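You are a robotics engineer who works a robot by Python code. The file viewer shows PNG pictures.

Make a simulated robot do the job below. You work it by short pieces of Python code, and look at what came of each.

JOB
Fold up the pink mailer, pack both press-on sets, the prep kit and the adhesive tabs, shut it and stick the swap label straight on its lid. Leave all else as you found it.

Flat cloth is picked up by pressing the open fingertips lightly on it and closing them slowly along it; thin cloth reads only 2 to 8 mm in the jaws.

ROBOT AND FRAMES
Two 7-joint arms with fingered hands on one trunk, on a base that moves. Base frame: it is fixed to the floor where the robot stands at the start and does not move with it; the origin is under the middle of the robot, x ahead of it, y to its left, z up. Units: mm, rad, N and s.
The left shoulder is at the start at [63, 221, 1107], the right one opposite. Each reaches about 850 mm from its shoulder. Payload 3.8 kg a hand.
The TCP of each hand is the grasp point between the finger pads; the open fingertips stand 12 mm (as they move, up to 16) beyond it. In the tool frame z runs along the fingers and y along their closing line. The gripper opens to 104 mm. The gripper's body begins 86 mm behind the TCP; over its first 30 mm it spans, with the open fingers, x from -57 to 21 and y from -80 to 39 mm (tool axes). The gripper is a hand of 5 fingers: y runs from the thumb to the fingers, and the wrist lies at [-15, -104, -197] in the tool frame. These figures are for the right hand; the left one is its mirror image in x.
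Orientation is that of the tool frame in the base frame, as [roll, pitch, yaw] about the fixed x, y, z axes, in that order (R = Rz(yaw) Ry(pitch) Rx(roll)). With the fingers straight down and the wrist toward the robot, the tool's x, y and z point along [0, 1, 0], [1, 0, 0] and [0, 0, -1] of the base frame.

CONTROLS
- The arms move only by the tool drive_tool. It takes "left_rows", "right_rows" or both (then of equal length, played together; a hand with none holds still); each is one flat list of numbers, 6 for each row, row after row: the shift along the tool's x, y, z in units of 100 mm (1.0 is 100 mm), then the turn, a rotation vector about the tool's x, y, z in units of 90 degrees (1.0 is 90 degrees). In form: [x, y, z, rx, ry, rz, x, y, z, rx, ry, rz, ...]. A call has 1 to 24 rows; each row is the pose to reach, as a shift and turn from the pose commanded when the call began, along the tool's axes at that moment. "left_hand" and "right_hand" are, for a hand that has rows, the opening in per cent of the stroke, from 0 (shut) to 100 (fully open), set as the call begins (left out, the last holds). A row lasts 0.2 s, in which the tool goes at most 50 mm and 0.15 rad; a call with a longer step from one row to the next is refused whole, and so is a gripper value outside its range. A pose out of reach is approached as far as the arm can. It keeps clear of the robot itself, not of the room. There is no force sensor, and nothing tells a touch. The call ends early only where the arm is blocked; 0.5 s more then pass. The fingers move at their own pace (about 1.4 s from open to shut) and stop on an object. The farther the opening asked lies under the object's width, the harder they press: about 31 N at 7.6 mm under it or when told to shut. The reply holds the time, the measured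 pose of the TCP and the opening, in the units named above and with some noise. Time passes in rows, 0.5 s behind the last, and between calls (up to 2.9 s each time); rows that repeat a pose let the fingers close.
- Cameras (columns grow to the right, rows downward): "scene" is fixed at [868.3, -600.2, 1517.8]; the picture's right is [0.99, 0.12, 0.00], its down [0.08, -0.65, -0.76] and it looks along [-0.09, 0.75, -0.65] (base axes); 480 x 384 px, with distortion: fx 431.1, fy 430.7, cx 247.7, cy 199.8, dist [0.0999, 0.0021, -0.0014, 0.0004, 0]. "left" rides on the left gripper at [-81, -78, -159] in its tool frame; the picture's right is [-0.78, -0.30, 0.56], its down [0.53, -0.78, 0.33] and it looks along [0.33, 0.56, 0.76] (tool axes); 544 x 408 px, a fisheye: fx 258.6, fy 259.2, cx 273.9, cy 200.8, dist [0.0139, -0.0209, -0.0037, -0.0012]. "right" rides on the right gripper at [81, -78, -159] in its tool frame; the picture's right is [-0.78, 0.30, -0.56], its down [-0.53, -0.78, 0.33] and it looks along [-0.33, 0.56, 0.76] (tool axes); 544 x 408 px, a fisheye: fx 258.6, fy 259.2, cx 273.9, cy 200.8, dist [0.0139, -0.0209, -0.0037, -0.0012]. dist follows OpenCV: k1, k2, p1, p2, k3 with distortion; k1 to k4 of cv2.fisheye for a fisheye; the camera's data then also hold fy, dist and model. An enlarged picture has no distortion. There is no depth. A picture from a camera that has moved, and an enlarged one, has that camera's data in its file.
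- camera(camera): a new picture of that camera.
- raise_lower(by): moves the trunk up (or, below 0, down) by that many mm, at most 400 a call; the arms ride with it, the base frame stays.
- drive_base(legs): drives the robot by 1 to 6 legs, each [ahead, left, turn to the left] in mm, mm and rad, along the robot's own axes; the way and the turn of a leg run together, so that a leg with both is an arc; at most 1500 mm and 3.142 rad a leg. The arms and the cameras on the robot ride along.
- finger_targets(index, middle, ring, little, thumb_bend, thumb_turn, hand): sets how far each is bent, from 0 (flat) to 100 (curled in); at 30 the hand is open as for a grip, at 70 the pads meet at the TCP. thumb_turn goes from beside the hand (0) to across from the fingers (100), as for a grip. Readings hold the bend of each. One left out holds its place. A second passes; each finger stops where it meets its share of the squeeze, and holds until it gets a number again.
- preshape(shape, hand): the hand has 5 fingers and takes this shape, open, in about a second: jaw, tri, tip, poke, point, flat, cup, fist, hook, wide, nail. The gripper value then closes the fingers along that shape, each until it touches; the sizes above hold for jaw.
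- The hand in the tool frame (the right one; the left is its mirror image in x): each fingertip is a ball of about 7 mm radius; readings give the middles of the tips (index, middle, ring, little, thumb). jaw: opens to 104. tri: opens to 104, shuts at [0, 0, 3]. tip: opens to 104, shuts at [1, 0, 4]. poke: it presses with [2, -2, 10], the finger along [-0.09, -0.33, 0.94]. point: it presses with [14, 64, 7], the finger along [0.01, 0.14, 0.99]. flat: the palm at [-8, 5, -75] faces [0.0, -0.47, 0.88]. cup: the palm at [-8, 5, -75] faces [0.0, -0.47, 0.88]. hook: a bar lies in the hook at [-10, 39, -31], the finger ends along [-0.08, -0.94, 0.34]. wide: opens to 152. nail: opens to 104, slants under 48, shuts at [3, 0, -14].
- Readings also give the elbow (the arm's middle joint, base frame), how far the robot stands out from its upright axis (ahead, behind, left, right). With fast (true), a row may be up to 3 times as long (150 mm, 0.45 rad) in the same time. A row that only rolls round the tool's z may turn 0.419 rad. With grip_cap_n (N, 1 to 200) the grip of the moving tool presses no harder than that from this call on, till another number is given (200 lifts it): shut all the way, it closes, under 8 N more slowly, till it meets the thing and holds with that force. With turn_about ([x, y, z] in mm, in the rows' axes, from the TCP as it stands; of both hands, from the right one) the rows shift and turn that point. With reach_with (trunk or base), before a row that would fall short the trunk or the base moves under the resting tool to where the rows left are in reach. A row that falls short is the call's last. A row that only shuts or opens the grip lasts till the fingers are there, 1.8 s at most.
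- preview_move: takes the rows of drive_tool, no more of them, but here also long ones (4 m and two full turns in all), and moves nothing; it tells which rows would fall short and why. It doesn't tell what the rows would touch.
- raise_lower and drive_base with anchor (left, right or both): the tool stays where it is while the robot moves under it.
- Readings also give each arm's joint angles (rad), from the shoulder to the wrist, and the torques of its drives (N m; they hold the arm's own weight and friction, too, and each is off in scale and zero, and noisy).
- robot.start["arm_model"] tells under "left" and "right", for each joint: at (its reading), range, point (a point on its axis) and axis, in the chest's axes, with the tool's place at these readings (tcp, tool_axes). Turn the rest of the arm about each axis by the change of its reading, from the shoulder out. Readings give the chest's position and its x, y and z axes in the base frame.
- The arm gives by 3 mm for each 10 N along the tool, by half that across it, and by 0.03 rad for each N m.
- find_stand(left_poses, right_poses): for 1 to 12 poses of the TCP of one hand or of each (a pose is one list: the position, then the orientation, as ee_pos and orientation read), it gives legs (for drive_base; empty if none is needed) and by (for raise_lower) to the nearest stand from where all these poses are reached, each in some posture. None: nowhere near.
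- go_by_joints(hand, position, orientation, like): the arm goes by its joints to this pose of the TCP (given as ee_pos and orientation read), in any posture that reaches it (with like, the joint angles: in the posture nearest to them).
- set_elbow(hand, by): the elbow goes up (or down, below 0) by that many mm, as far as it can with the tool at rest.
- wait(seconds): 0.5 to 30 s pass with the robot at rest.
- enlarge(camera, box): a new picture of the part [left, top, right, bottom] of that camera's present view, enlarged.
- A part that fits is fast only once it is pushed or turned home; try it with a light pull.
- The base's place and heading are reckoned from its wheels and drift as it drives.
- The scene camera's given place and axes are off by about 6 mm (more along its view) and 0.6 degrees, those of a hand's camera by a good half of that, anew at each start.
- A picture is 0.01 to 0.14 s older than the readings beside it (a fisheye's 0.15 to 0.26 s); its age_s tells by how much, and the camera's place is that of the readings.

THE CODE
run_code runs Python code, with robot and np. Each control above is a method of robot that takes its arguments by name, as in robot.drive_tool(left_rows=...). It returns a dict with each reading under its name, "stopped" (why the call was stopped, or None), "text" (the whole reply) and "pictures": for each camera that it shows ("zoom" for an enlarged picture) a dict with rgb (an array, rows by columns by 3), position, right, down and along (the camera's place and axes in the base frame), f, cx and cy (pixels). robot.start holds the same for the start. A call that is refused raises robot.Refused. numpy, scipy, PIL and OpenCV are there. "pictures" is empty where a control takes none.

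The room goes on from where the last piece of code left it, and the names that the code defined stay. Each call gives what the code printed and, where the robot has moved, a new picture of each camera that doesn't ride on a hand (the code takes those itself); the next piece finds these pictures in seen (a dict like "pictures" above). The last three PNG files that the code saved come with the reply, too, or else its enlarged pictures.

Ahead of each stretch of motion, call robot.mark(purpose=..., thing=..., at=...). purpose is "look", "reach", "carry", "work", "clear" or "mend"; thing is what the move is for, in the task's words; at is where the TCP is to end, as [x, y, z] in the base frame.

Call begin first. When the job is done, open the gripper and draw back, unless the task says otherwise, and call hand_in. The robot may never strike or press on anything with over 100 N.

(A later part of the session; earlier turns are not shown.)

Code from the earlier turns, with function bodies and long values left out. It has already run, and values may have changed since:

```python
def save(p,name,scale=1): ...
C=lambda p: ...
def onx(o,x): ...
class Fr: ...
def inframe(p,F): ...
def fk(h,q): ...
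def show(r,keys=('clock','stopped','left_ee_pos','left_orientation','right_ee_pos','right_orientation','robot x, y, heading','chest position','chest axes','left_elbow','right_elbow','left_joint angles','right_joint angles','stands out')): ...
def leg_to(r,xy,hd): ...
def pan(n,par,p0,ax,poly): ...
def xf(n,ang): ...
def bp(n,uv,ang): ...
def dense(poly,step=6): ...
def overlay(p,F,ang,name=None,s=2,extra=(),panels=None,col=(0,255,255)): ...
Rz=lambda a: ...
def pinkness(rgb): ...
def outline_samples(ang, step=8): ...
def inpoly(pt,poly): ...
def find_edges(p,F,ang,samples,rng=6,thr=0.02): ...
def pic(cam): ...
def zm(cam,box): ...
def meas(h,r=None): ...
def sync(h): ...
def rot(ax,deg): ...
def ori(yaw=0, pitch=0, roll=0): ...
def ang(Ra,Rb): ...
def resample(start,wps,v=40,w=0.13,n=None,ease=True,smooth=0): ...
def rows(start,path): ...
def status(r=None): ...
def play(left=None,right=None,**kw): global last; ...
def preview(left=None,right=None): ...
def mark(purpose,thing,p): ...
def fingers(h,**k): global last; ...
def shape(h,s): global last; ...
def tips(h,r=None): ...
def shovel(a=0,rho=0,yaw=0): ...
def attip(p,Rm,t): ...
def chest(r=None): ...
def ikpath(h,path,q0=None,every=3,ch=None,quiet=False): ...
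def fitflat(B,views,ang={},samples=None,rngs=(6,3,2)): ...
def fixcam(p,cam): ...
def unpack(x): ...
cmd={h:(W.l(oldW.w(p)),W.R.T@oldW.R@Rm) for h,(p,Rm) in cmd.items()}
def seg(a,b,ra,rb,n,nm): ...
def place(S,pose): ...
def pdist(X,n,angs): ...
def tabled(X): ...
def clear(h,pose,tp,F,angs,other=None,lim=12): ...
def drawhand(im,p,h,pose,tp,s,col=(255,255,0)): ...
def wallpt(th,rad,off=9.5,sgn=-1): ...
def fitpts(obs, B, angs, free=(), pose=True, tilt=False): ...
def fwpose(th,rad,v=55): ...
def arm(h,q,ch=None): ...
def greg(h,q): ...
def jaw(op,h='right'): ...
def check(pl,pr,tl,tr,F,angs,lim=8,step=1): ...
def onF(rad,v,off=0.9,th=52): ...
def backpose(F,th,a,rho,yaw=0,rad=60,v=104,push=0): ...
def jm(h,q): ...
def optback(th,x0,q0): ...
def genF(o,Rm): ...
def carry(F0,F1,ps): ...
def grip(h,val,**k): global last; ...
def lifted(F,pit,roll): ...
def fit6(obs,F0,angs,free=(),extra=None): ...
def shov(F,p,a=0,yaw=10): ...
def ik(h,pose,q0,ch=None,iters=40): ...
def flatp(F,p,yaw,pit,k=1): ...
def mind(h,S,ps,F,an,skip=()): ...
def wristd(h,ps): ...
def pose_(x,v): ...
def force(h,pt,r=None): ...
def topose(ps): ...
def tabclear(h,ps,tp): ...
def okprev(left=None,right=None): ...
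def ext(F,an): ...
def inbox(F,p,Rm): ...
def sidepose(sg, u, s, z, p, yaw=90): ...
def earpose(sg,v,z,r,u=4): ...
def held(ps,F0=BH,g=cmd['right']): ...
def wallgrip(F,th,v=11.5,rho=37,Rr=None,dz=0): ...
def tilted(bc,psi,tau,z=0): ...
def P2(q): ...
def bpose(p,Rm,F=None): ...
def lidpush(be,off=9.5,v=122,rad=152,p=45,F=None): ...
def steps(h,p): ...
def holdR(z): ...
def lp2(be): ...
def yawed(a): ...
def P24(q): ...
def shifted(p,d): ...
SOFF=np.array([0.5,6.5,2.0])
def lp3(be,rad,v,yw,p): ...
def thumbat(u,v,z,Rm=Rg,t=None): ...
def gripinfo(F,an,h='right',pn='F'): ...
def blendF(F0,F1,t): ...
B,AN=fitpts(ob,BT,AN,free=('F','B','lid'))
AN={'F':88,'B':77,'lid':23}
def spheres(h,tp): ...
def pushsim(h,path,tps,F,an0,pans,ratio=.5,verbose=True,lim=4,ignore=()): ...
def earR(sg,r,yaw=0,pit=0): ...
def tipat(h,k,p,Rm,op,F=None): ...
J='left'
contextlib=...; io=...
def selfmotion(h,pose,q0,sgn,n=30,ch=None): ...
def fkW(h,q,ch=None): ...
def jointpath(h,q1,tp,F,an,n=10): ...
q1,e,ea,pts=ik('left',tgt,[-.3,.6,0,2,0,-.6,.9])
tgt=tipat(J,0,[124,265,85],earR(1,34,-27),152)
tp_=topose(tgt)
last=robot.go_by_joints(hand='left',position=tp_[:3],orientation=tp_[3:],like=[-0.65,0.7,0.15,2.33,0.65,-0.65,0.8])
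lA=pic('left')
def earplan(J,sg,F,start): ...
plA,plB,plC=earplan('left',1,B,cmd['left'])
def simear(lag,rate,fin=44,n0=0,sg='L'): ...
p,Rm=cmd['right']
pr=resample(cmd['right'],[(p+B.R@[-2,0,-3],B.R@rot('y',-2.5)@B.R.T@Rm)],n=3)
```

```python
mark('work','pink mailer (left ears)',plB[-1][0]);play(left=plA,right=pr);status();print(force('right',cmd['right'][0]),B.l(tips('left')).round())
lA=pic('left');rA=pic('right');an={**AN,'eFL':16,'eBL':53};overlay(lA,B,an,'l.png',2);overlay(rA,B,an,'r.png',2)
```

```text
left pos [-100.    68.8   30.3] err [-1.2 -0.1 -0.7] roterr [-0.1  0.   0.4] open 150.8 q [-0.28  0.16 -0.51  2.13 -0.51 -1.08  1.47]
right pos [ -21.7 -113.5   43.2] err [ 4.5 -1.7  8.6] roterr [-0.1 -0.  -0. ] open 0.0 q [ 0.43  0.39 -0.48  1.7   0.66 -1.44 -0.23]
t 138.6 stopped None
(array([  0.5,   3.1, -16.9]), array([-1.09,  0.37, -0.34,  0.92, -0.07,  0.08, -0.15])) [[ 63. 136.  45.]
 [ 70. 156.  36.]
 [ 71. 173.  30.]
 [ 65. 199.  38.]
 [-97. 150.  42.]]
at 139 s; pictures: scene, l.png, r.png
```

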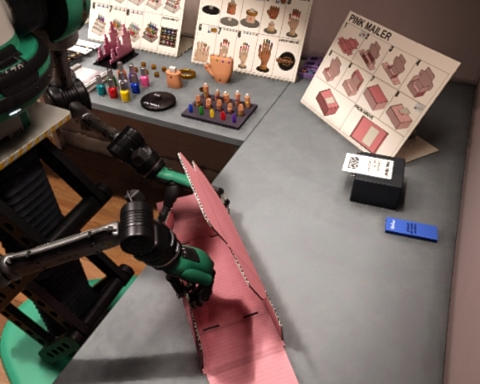

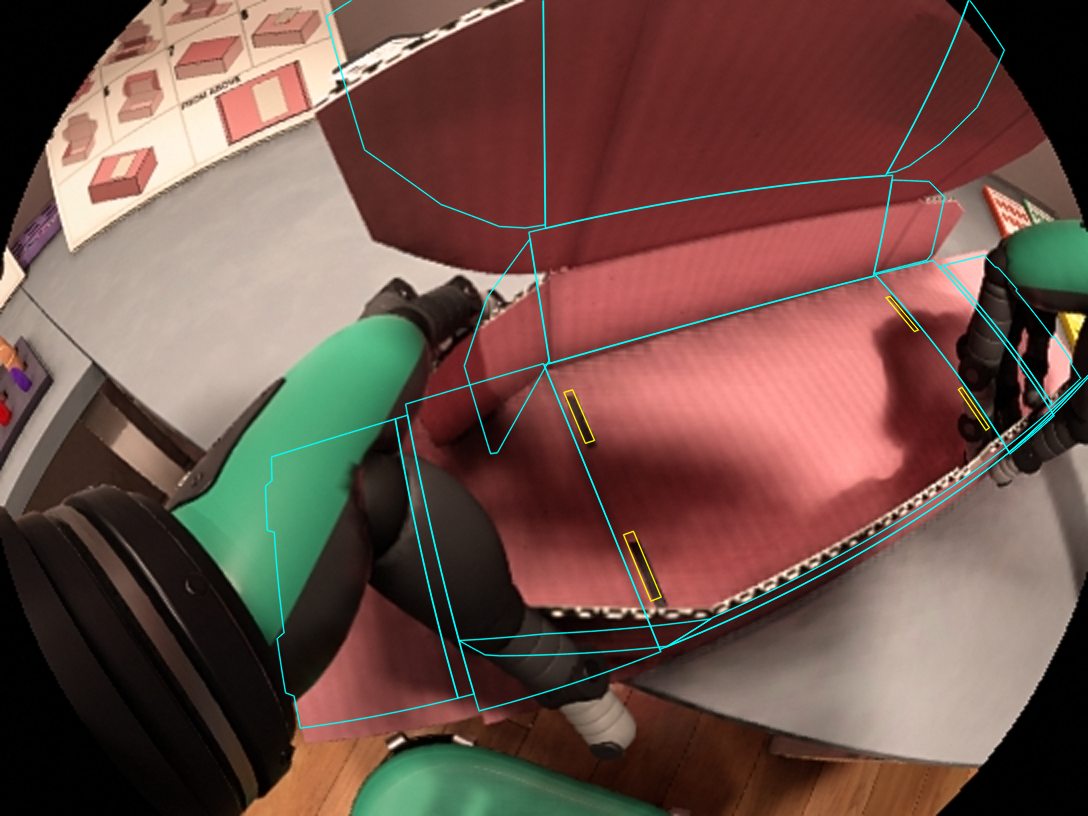

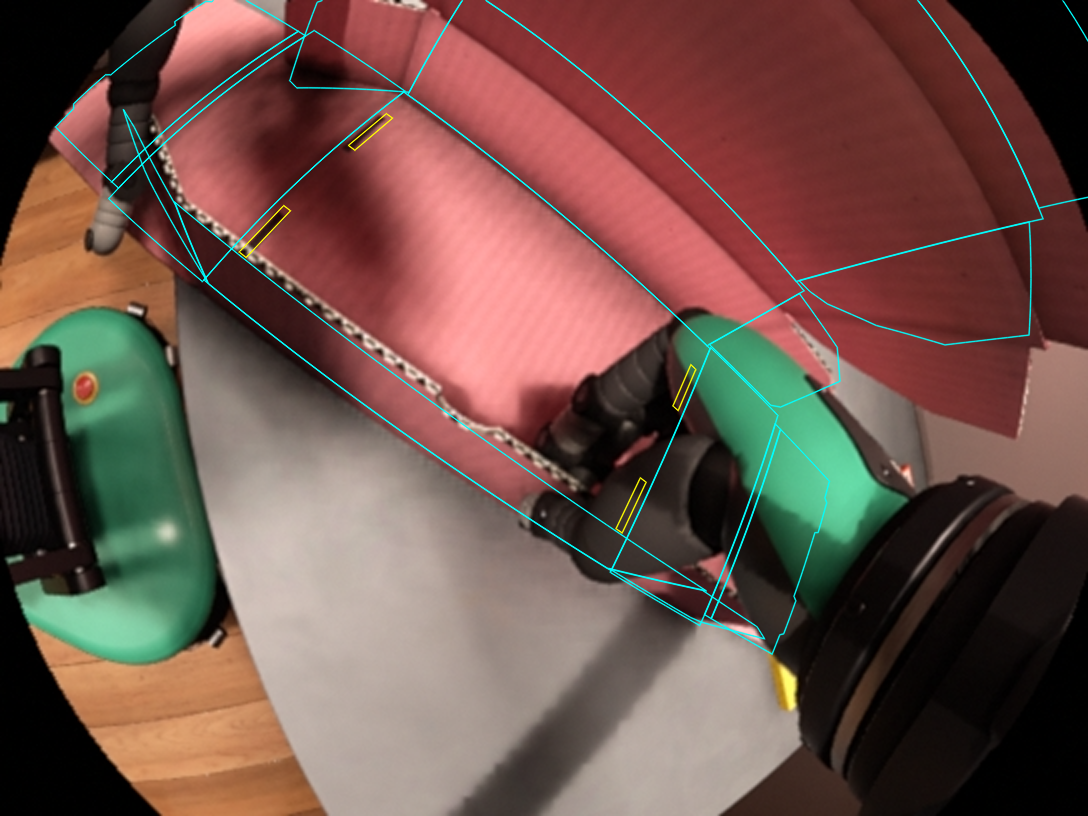

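```python
plB=[(p+B.R@[-3,0,0],Rm) for p,Rm in plB]
for i,p in enumerate(plB):
    an={'F':90,'B':(94,94,93,90,86,82,80,80)[i],'lid':27};d=mind(J,spheres(J,jaw(max(44,152-18*(i+1)),J)),p,B,an);print(i,{k:round(d[k]) for k in ('dL','lid','T','B','F')})
play(left=plB,left_hand=29);status();print(last['left_fingertips'],B.l(tips('left')).round())
lA=pic('left');rA=pic('right');an={**AN,'eFL':138,'eBL':138};overlay(lA,B,an,'l.png',2);overlay(rA,B,an,'r.png',2)
```

```text
0 {'dL': 11, 'lid': 33, 'T': 64, 'B': 16, 'F': 20}
1 {'dL': 12, 'lid': 33, 'T': 62, 'B': 13, 'F': 14}
2 {'dL': 13, 'lid': 34, 'T': 64, 'B': 16, 'F': 14}
3 {'dL': 19, 'lid': 36, 'T': 74, 'B': 24, 'F': 19}
4 {'dL': 27, 'lid': 37, 'T': 88, 'B': 30, 'F': 22}
5 {'dL': 35, 'lid': 39, 'T': 102, 'B': 31, 'F': 23}
6 {'dL': 35, 'lid': 36, 'T': 100, 'B': 27, 'F': 21}
7 {'dL': 35, 'lid': 35, 'T': 97, 'B': 27, 'F': 21}
left pos [-53.1  41.1  40. ] err [-1.4 13.6  4. ] roterr [ 0.2 -0.1  0.3] open 139.2 q [-0.06  0.23 -0.62  2.   -0.48 -1.09  1.69]
right pos [ -20.6 -121.3   43.4] err [ 5.6 -9.5  8.8] roterr [-0.8 -0.4 -0.8] open 0.0 q [ 0.44  0.4  -0.47  1.7   0.65 -1.44 -0.24]
t 140.8 stopped None
[[-3.3, 78.8, -10.0], [13.2, 75.0, -3.6], [27.8, 70.0, -5.6], [44.9, 66.2, -24.4], [7.6, -77.9, -10.0]] [[ 83.  93.  50.]
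 [ 80. 102.  35.]
 [ 75. 115.  28.]
 [ 71. 140.  32.]
 [-73. 101.  43.]]
at 141 s; pictures: scene, l.png, r.png
```

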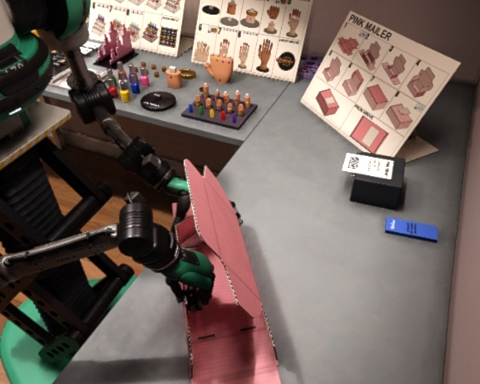

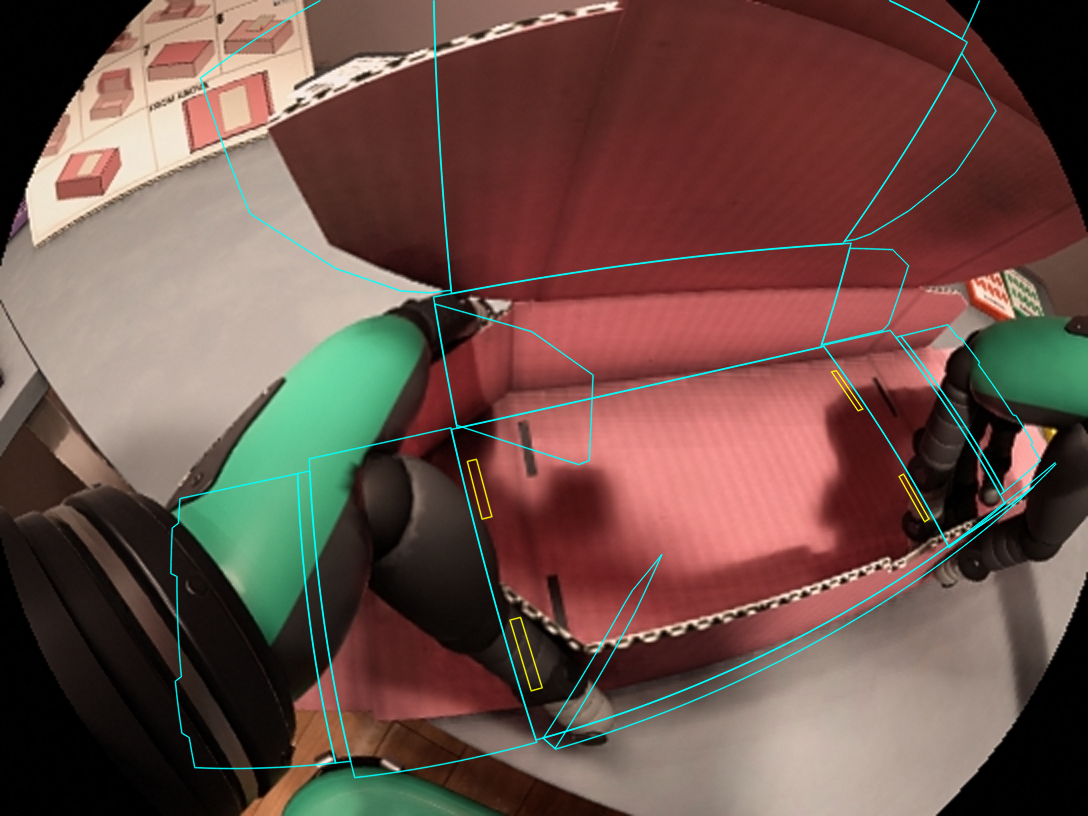

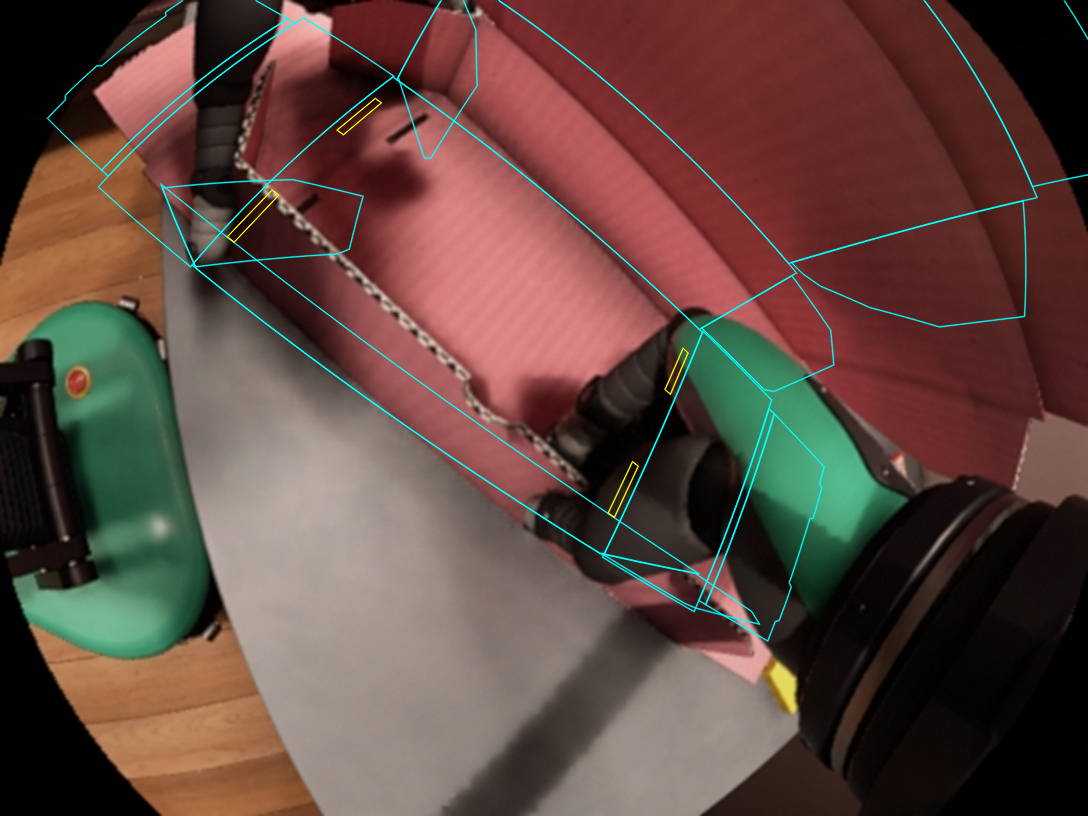

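```python
print(last['text'][:1500]);print(force('left',cmd['left'][0]),force('right',cmd['right'][0]))
z1=zm('right',[30,0,270,160]);z2=zm('left',[170,120,370,390]);zs=shifted(zm('scene',[140,140,310,384]),SOFF);save(z1,'a.png',1.8);save(z2,'b.png',1.8);save(zs,'c.png',2.2)
```

```text
clock: 140.8
left_ee_pos: [694.1, 50.9, 842.4]
left_orientation: [3.136, 0.662, 2.052]
left_opening: 139.2
left_shape: wide
left_bend: [18.0, 21.0, 23.0, 18.0, 0.0, 100.0]
left_fingertips: [[-3.3, 78.8, -10.0], [13.2, 75.0, -3.6], [27.8, 70.0, -5.6], [44.9, 66.2, -24.4], [7.6, -77.9, -10.0]]
left_joint angles: [-0.061, 0.227, -0.625, 1.995, -0.478, -1.086, 1.693]
left_joint torques: [7.53, -8.33, -8.69, 7.88, 1.92, 6.59, -0.05]
left_elbow: [330.9, 368.8, 948.7]
right_ee_pos: [689.4, -114.7, 845.8]
right_orientation: [-2.918, -0.012, 2.105]
right_opening: 0.0
right_shape: jaw
right_bend: [71.0, 71.0, 72.0, 72.0, 69.0, 100.0]
right_fingertips: [[4.3, 5.5, 2.9], [-11.8, 3.5, 2.5], [-27.0, 1.0, -2.9], [-41.7, 0.8, -13.5], [-2.0, -7.2, 1.3]]
right_joint angles: [0.435, 0.401, -0.471, 1.695, 0.651, -1.438, -0.236]
right_joint torques: [0.47, -10.73, -7.07, 4.35, 4.94, 0.25, 0.8]
right_elbow: [337.1, -235.7, 996.4]
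left joints allow a turn about the tool's z of: [6.283, -0.524]
trunk travel left (down, up): [-314.0, 142.0]
robot x, y, heading: [256.3, 109.8, -0.221]
stands out: [544.0, 346.0, 364.0, 396.0]
chest position: [242.2, 114.4, 1243.0]
chest axes: [[0.9758, -0.2123, -0.0528], [0.2125, 0.9772, -0.0011], [0.0518, -0.0102, 0.9986]]
(array([ 15.8, -29.2,  -5.9]), array([ 2.03, -1.7 ,  0.79,  0.19,  0.78, -0.74,  0.37])) (array([ -8.4,  22.3, -16.9]), array([-0.72,  0.57,  0.12,  0.27, -0.02,  0.06,  0.07]))
at 141 s; pictures: a.png, b.png, c.png
```

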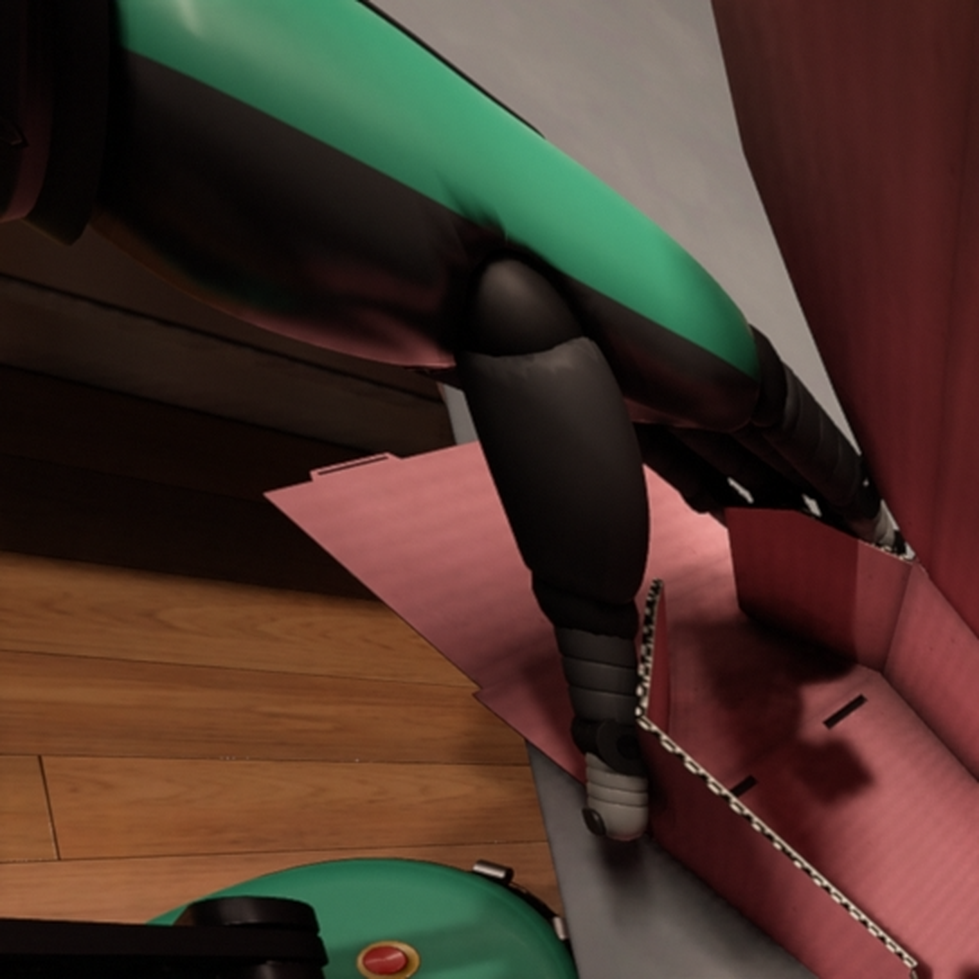

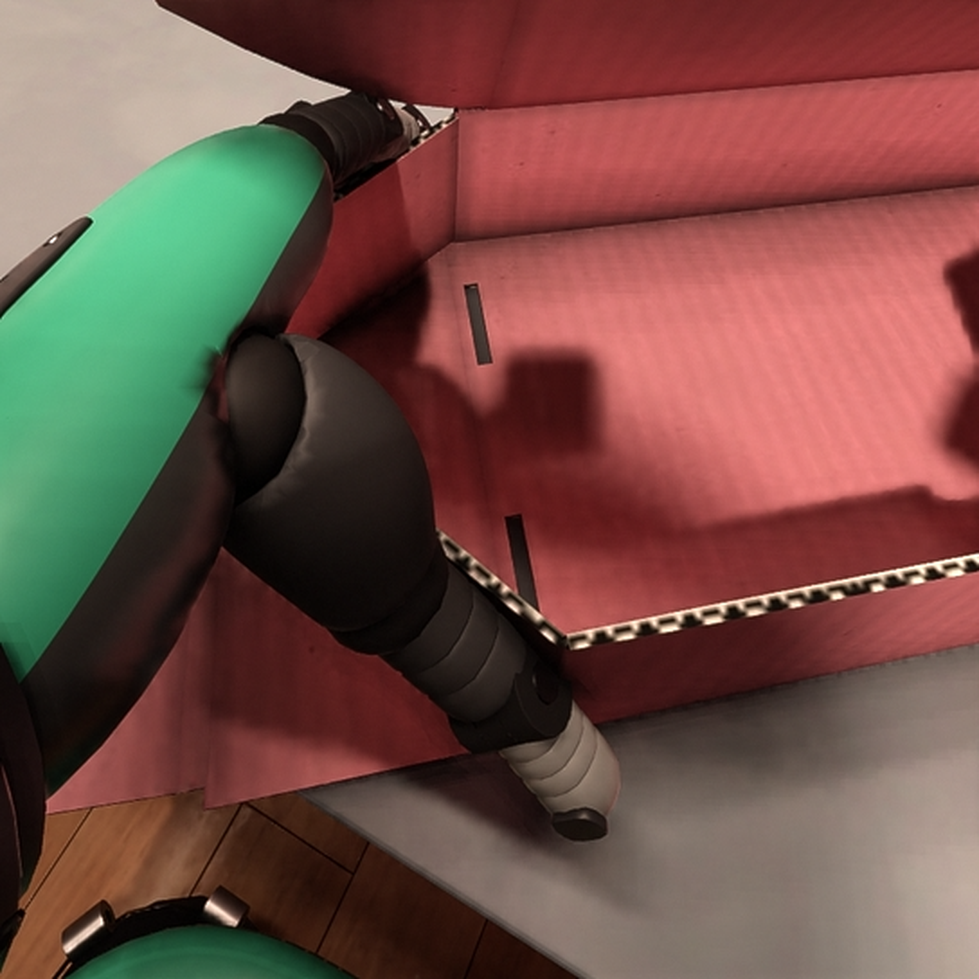

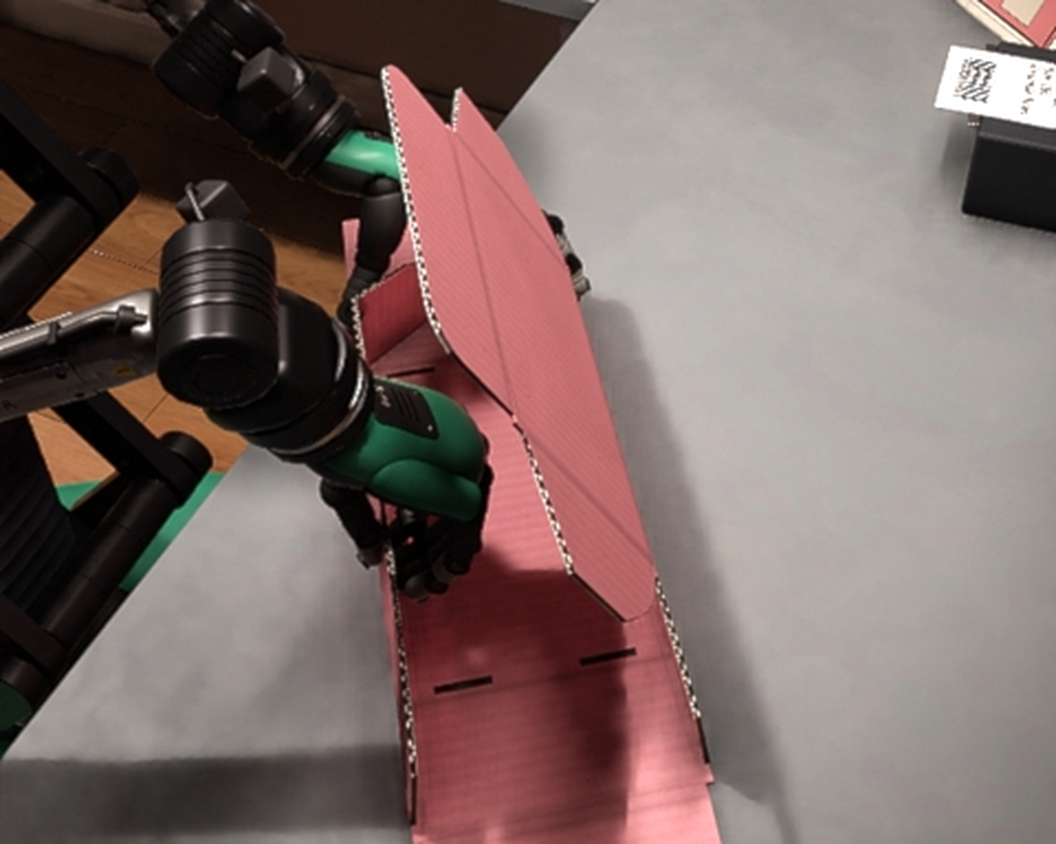

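```python
Bm=Fr(B.w(np.array([0,-14,0]))[:2],B.a-np.radians(5),0)
p,Rm=cmd['left']
pl=[(p+Bm.R@d,Rm) for d in ([0,10,2],[0,24,4],[0,42,7],[2,64,11],[4,86,17],[6,104,24],[8,116,30])]
if okprev(left=pl):
    mark('mend','pink mailer (left ears)',pl[-1][0]);play(left=pl,left_hand=100);status();print(last['left_fingertips'],force('right',cmd['right'][0]))
    lA=pic('left');rA=pic('right');save(lA,'l.png',2);save(rA,'r.png',2);zs=shifted(zm('scene',[140,140,310,384]),SOFF);save(zs,'c.png',2)
```

```text
left pos [-115.1  128.5   66.3] err [-2.6  1.9  0.3] roterr [ 0.  -0.  -0.2] open 151.9 q [-0.34  0.52 -0.44  2.33 -0.33 -1.04  1.7 ]
right pos [ -23.9 -113.9   42.1] err [ 2.2 -2.1  7.5] roterr [-0.1  0.  -0.2] open 0.0 q [ 0.43  0.39 -0.48  1.7   0.65 -1.44 -0.23]
t 143.3 stopped None
[[-6.7, 83.8, -15.2], [11.2, 83.6, -13.4], [28.5, 82.6, -16.9], [45.5, 78.6, -38.4], [1.4, -83.0, -15.5]] (array([  0.7,   3.9, -15.7]), array([-0.31,  0.3 , -0.11,  0.26, -0.04,  0.03,  0.01]))
at 143 s; pictures: scene, l.png, r.png, c.png
```

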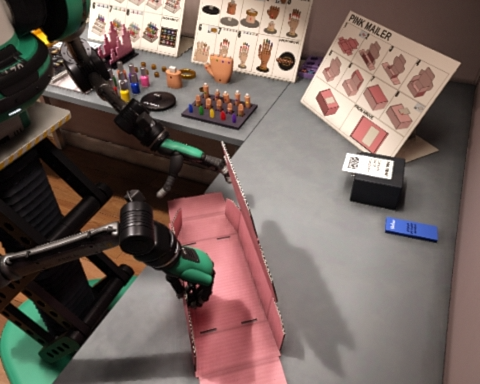

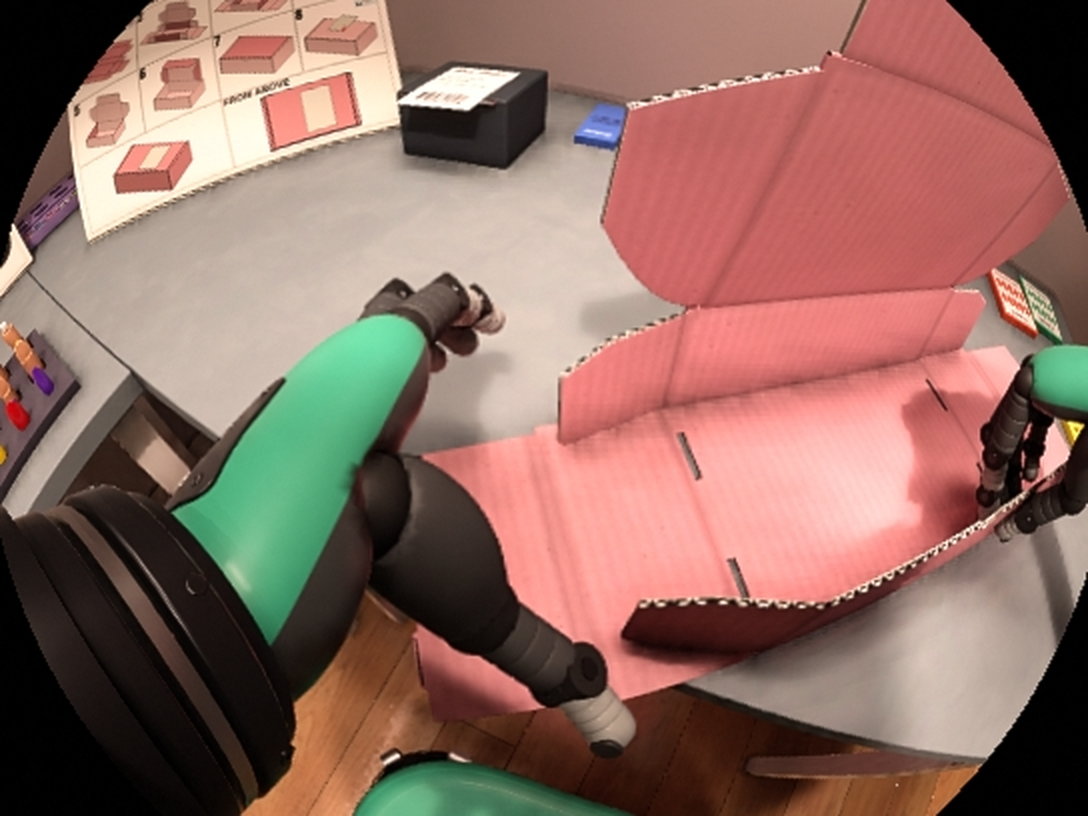

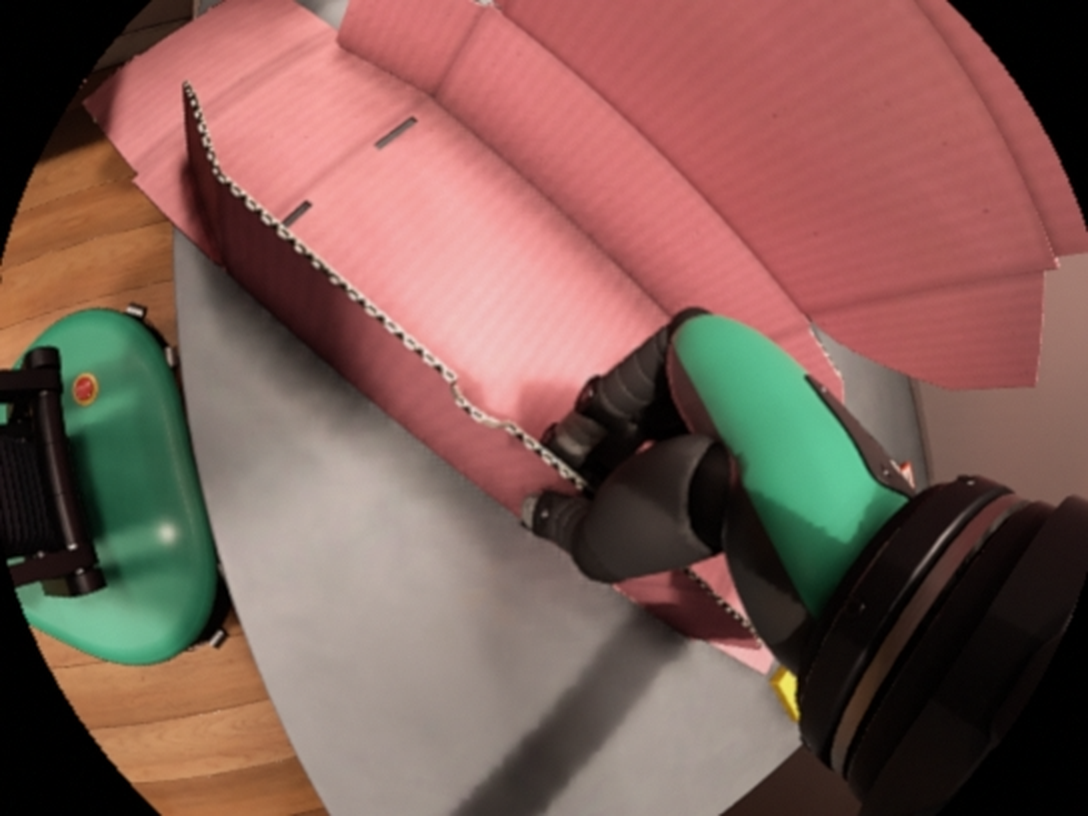

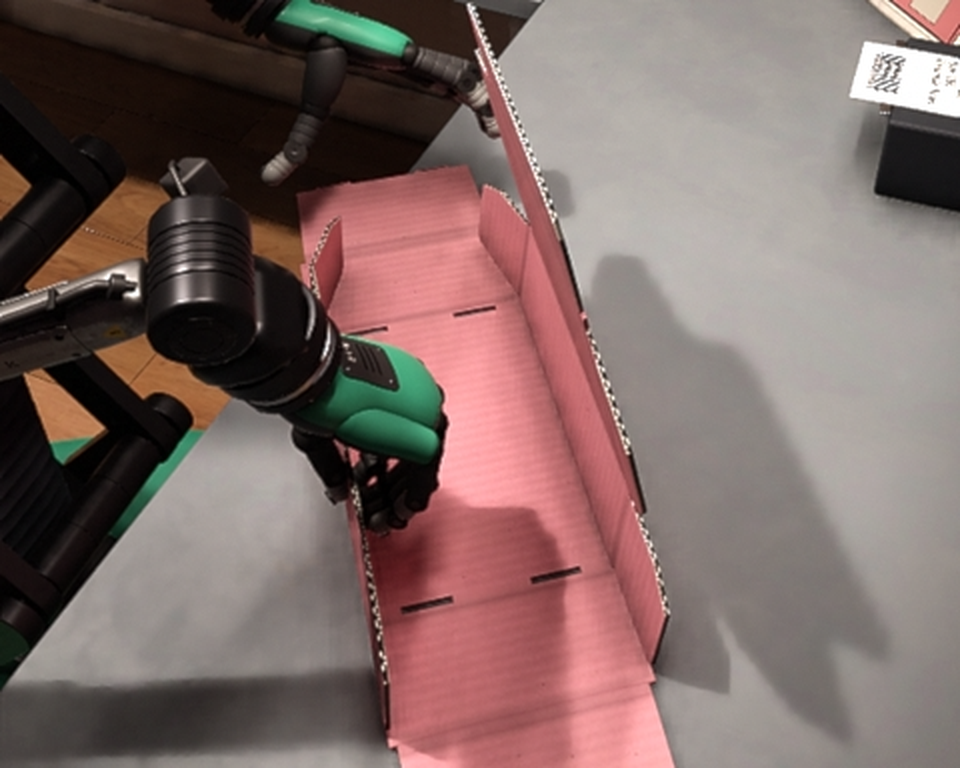

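```python
ob=[(lA,'base',(39.5,112.2),P2((689,455))),(lA,'base',(39.5,-112.2),P2((937,394))),(lA,'base',(-27,112.2),P2((730,559))),(lA,'iL',(-68.4,270),P2((438,722))),(lA,'oL',(75.5,192.4),P2((535,428))),(lA,'eFL',(-129.2,185.5),P2((638,604))),(lA,'F',(-147.5,115.7),P2((826,604))),(lA,'eBL',(129.2,185.4),P2((560,377))),(lA,'B',(148.3,113),P2((690,308))),(lA,'dL',(262.9,171.1),P2((627,107))),(lA,'lid',(292.3,108),P2((829,54))),(lA,'eBR',(129.2,-185.4),P2((985,305))),
(rA,'base',(39.5,112.2),P2((395,133))),(rA,'iL',(-68.4,270),P2((83,104))),(rA,'oL',(-75.5,192.4),P2((133,179))),(rA,'eFL',(-129.2,185.5),P2((186,84))),(rA,'F',(-147.5,115.7),P2((220,177))),(rA,'dR',(262.9,-171.1),P2((1036,386))),(rA,'lid',(292.3,-108),P2((1059,266))),(rA,'eBL',(79,183),P2((338,44))),
(zs,'base',(39.5,112.2),P2((475,311))),(zs,'base',(-39.5,-112.2),P2((427,605))),(zs,'base',(39.5,-112.2),P2((556,574))),(zs,'iL',(-68.4,270),P2((297,194))),(zs,'iL',(68.4,270),P2((469,166))),(zs,'oR',(75.5,-192.4),P2((654,680))),(zs,'oR',(-75.5,-192.4),P2((390,746))),(zs,'eFL',(-129.2,185.5),P2((340,217))),(zs,'eBL',(129.2,185.4),P2((485,186)))]
B,AN=fitpts(ob,Bm,{**AN,'eFL':30,'eBL':20},free=('F','B','lid','eFL','eBL'));fit6(ob,B,AN,free=('F','B','lid','eFL','eBL','oL','dL'));gp,gR=gripinfo(B,AN)
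overlay(lA,B,AN,'l.png',2);overlay(rA,B,AN,'r.png',2)
```

```text
pose [  7.6 -36. ] 36.2 {'F': 94.2, 'B': 82.9, 'lid': 18.5, 'eFL': 23.5, 'eBL': 14.5} res mm [1.  0.4 3.  1.6 1.4 2.  3.  2.2 3.  2.8 2.1 3.9 1.6 1.1 1.  3.3 3.  2.7
 2.5 1.9 1.6 1.5 0.7 1.7 2.9 0.9 0.7 2.9 3.8]
pose [  8.  -35.4  -3. ] [-0.2 -0.2 36.1] {'F': 93.9, 'B': 83.7, 'lid': 17.1, 'eFL': 23.5, 'eBL': 13.2, 'oL': 0.9, 'dL': -1.9} res [0.8 2.3 2.6 2.2 0.7 0.8 0.4 0.7 0.5 0.1 1.2 1.7 1.2 0.8 0.6 1.1 1.5 1.
 1.  1.4 1.  0.2 0.5 0.9 1.7 0.8 0.7 0.7 1.2]
pinch [-1.167e+02 -4.420e+01 -1.000e-01] 
 [[-0.015  0.147  0.989]
 [ 0.99   0.141 -0.006]
 [-0.141  0.979 -0.148]] 
 [[-113.2  -38.5    3.9]
 [-113.6  -55.4    4.6]
 [-119.   -70.8    5.1]
 [-129.3  -85.3    8.6]
 [-116.2  -46.4   -7.7]]
at 143 s; pictures: l.png, r.png
```

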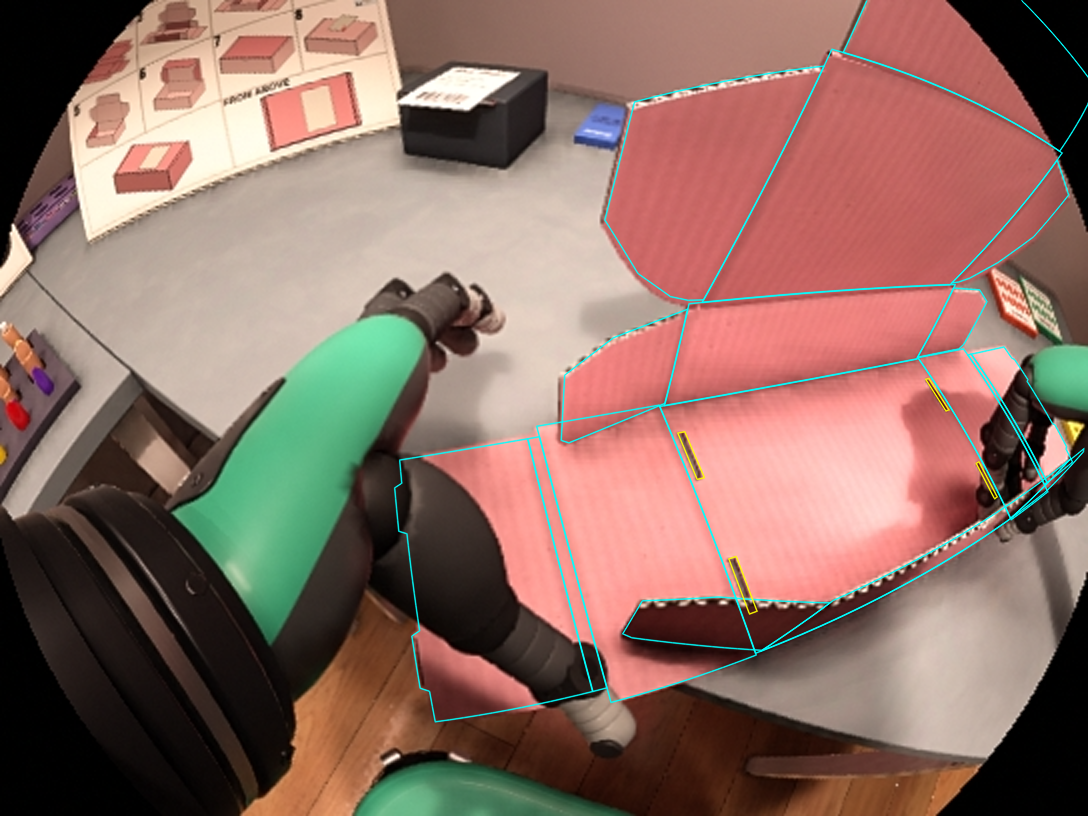

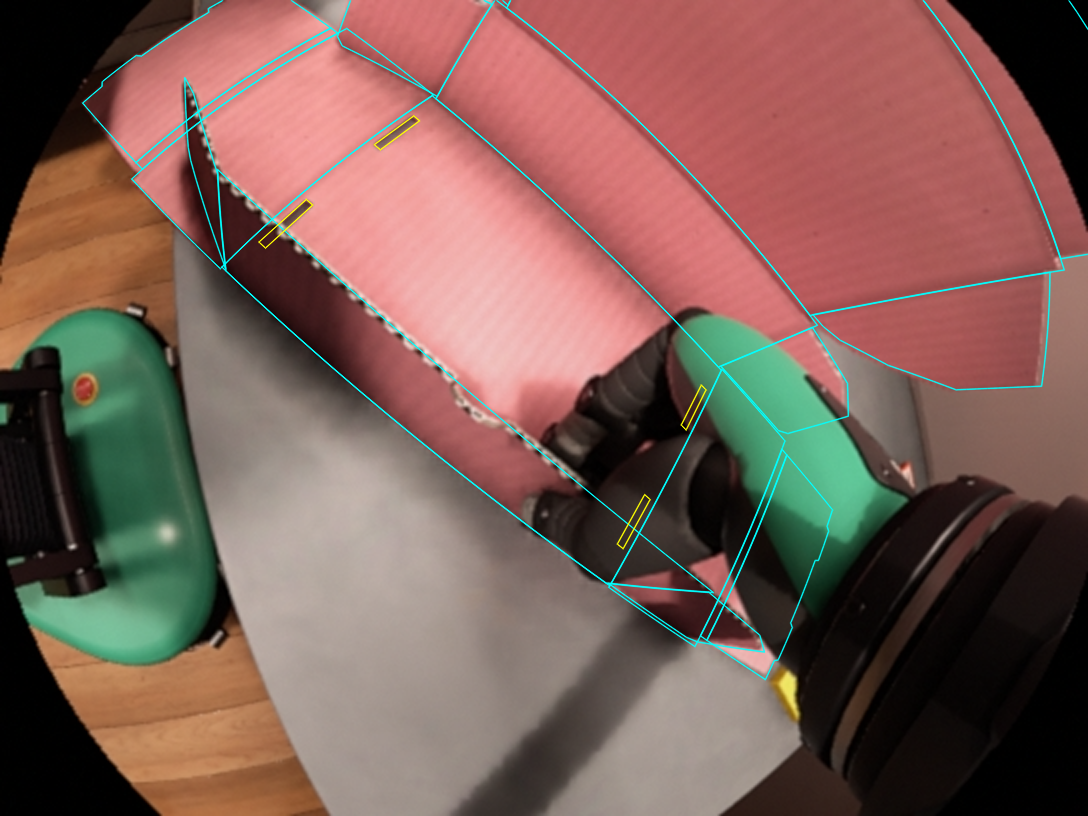

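```python
AN['F']=86
def backear(J,sg,F,start,op=42):
    ta=lambda k,p,r,yw: tipat(J,k,[p[0],sg*p[1],p[2]],earR(sg,r,yw),op,F)
    w1=[ta(0,[92,235,45],24,-3),ta(0,[92,205,24],18,0),ta(0,[90,166,17],16,0)]
    w2=[ta(0,[70,165,17],16,0),ta(0,[52,158,18],16,0),ta(0,[38,145,20],17,0),ta(0,[30,127,22],20,0),ta(0,[29,108,23],24,0),ta(0,[33,86,24],28,0)]
    return resample(start,w1,n=7,smooth=1)+resample(w1[-1],w2,v=17,ease=False)
def frontear(J,sg,F,start,op=60):
    ta=lambda k,p,r,yw: tipat(J,k,[p[0],sg*p[1],p[2]],earR(sg,r,yw),op,F)
    w1=[ta(0,[36,112,25],25,0),ta(0,[36,150,28],22,0),ta(0,[28,198,30],20,6),ta(4,[-72,210,26],18,14),ta(4,[-80,170,18],16,18)]
    w2=[ta(4,[-60,166,17],16,21),ta(4,[-44,155,18],16,23),ta(4,[-33,140,19],17,22),ta(4,[-29,122,20],20,12),ta(4,[-32,102,22],25,3),ta(4,[-36,84,23],28,0)]
    return resample(start,w1,v=26,smooth=1)+resample(w1[-1],w2,v=17,ease=False)
pl1=backear('left',1,B,cmd['left']);pl2=frontear('left',1,B,pl1[-1]);print(len(pl1),len(pl2),steps(J,pl1+pl2))
op=lambda i: jaw(np.clip(152-20*(i+1),42,152) if i<len(pl1) else min(60,42+18*(i-len(pl1))) if i>len(pl1) else 42,J)
pushsim(J,pl1+pl2,op,B,AN,('eFL','eBL'),lim=7)
p,Rm=cmd['right'];pr=resample(cmd['right'],[(p+B.R@[-7,0,-2.5],B.R@rot('y',-7)@B.R.T@Rm)],n=4)
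print(okprev(pl1,pr),okprev(left=pl1+pl2))
```

```text
15 16 (np.float64(25.3), np.float64(0.117))
0 eFL 23(thu) eBL 14(ind) |  tab 47 oth 166 
1 eFL 23(thu) eBL 14(ind) |  tab 39 oth 172 
2 eFL 23(thu) eBL 14(ind) |  tab 32 oth 177 
3 eFL 23(thu) eBL 14(ind) |  tab 24 oth 168 
4 eFL 23(thu) eBL 14(ind) |  tab 16 oth 141 
5 eFL 23(thu) eBL 14(thu) |  tab 9 oth 120 
6 eFL 23(thu) eBL 14(ind) |  tab 6 oth 105 
7 eFL 23(thu) eBL 14(ind) | oL/middle:4 tab 6 oth 95 
8 eFL 23(thu) eBL 30(ind) | oL/middle:5 sL/ring:5 iL/ring:6 tab 7 oth 83 
9 eFL 23(thu) eBL 47(ind) | oL/middle:6 tab 8 oth 70 
10 eFL 23(thu) eBL 65(ind) |  tab 9 oth 58 
11 eFL 23(thu) eBL 83(ind) |  tab 9 oth 49 
12 eFL 23(thu) eBL 101(ind) | oL/ring:6 tab 9 oth 44 
13 eFL 23(thu) eBL 118(ind) | oL/ring:5 tab 8 oth 40 
14 eFL 23(thu) eBL 134(ind) | base/ring:5 oL/ring:5 tab 7 oth 37 
15 eFL 23(thu) eBL 116(ind) | oL/ring:6 tab 9 oth 44 
16 eFL 23(thu) eBL 90(ind) |  tab 12 oth 55 
17 eFL 23(thu) eBL 67(ind) |  tab 14 oth 71 
18 eFL 23(thu) eBL 67(ind) |  tab 16 oth 85   eFL/thumb
19 eFL 23(thu) eBL 67(ind) |  tab 17 oth 94   eFL/thumb
20 eFL 23(thu) eBL 67(ind) |  tab 16 oth 85 
21 eFL 23(thu) eBL 67(ind) |  tab 12 oth 66 
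22 eFL 23(thu) eBL 67(ind) | iL/middle:6 tab 9 oth 47 
23 eFL 24(thu) eBL 67(ind) | sL/middle:6 iL/middle:6 tab 8 oth 48 
24 eFL 43(thu) eBL 67(ind) | sL/middle:6 iL/middle:6 tab 8 oth 47 
25 eFL 61(thu) eBL 67(ind) |  tab 9 oth 46 
26 eFL 78(thu) eBL 67(ind) |  tab 10 oth 43 
27 eFL 92(thu) eBL 74(ind) |  tab 10 oth 39 
28 eFL 108(thu) eBL 109(ind) |  tab 9 oth 36 
29 eFL 124(thu) eBL 133(ind) |  tab 9 oth 34 
30 eFL 139(thu) eBL 144(ind) |  tab 9 oth 29 
True True
at 143 s; pictures: scene
```

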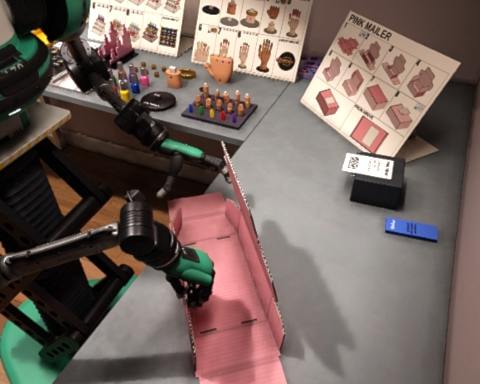

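```python
mark('work','pink mailer (left back ear)',pl1[-1][0]);play(left=pl1,right=pr,left_hand=28);status();print(last['left_fingertips'],B.l(tips('left')).round(),force('right',cmd['right'][0]),force('left',cmd['left'][0]))
lA=pic('left');rA=pic('right');an={**AN,'eBL':134};overlay(lA,B,an,'l.png',2);overlay(rA,B,an,'r.png',2)
```

```text
left pos [-44.9  43.2  23.9] err [-1.6  0.8 -0.8] roterr [ 0.  -0.  -0.1] open 44.3 q [ 0.1   0.28 -0.71  1.93 -0.34 -1.24  1.6 ]
right pos [ -28.4 -118.3   42.2] err [ 3.4 -2.4 10.1] roterr [-0.2 -0.4 -0.2] open 0.0 q [ 0.32  0.45 -0.43  1.81  0.67 -1.31 -0.26]
t 146.7 stopped None
[[-6.1, 31.7, 3.7], [11.6, 28.1, 3.9], [26.5, 28.4, 0.3], [42.4, 30.7, -11.6], [0.6, -29.7, 3.0]] [[ 36.  88.  24.]
 [ 33. 103.  15.]
 [ 33. 118.  11.]
 [ 35. 138.  14.]
 [-25.  94.  21.]] (array([  1.7,   4.7, -19.2]), array([-0.73,  0.26, -0.13,  0.46, -0.11,  0.05,  0.02])) (array([-0.5,  0.3,  2. ]), array([ 1.01, -0.38,  0.13, -0.08,  0.13, -0.1 , -0.06]))
at 147 s; pictures: scene, l.png, r.png
```

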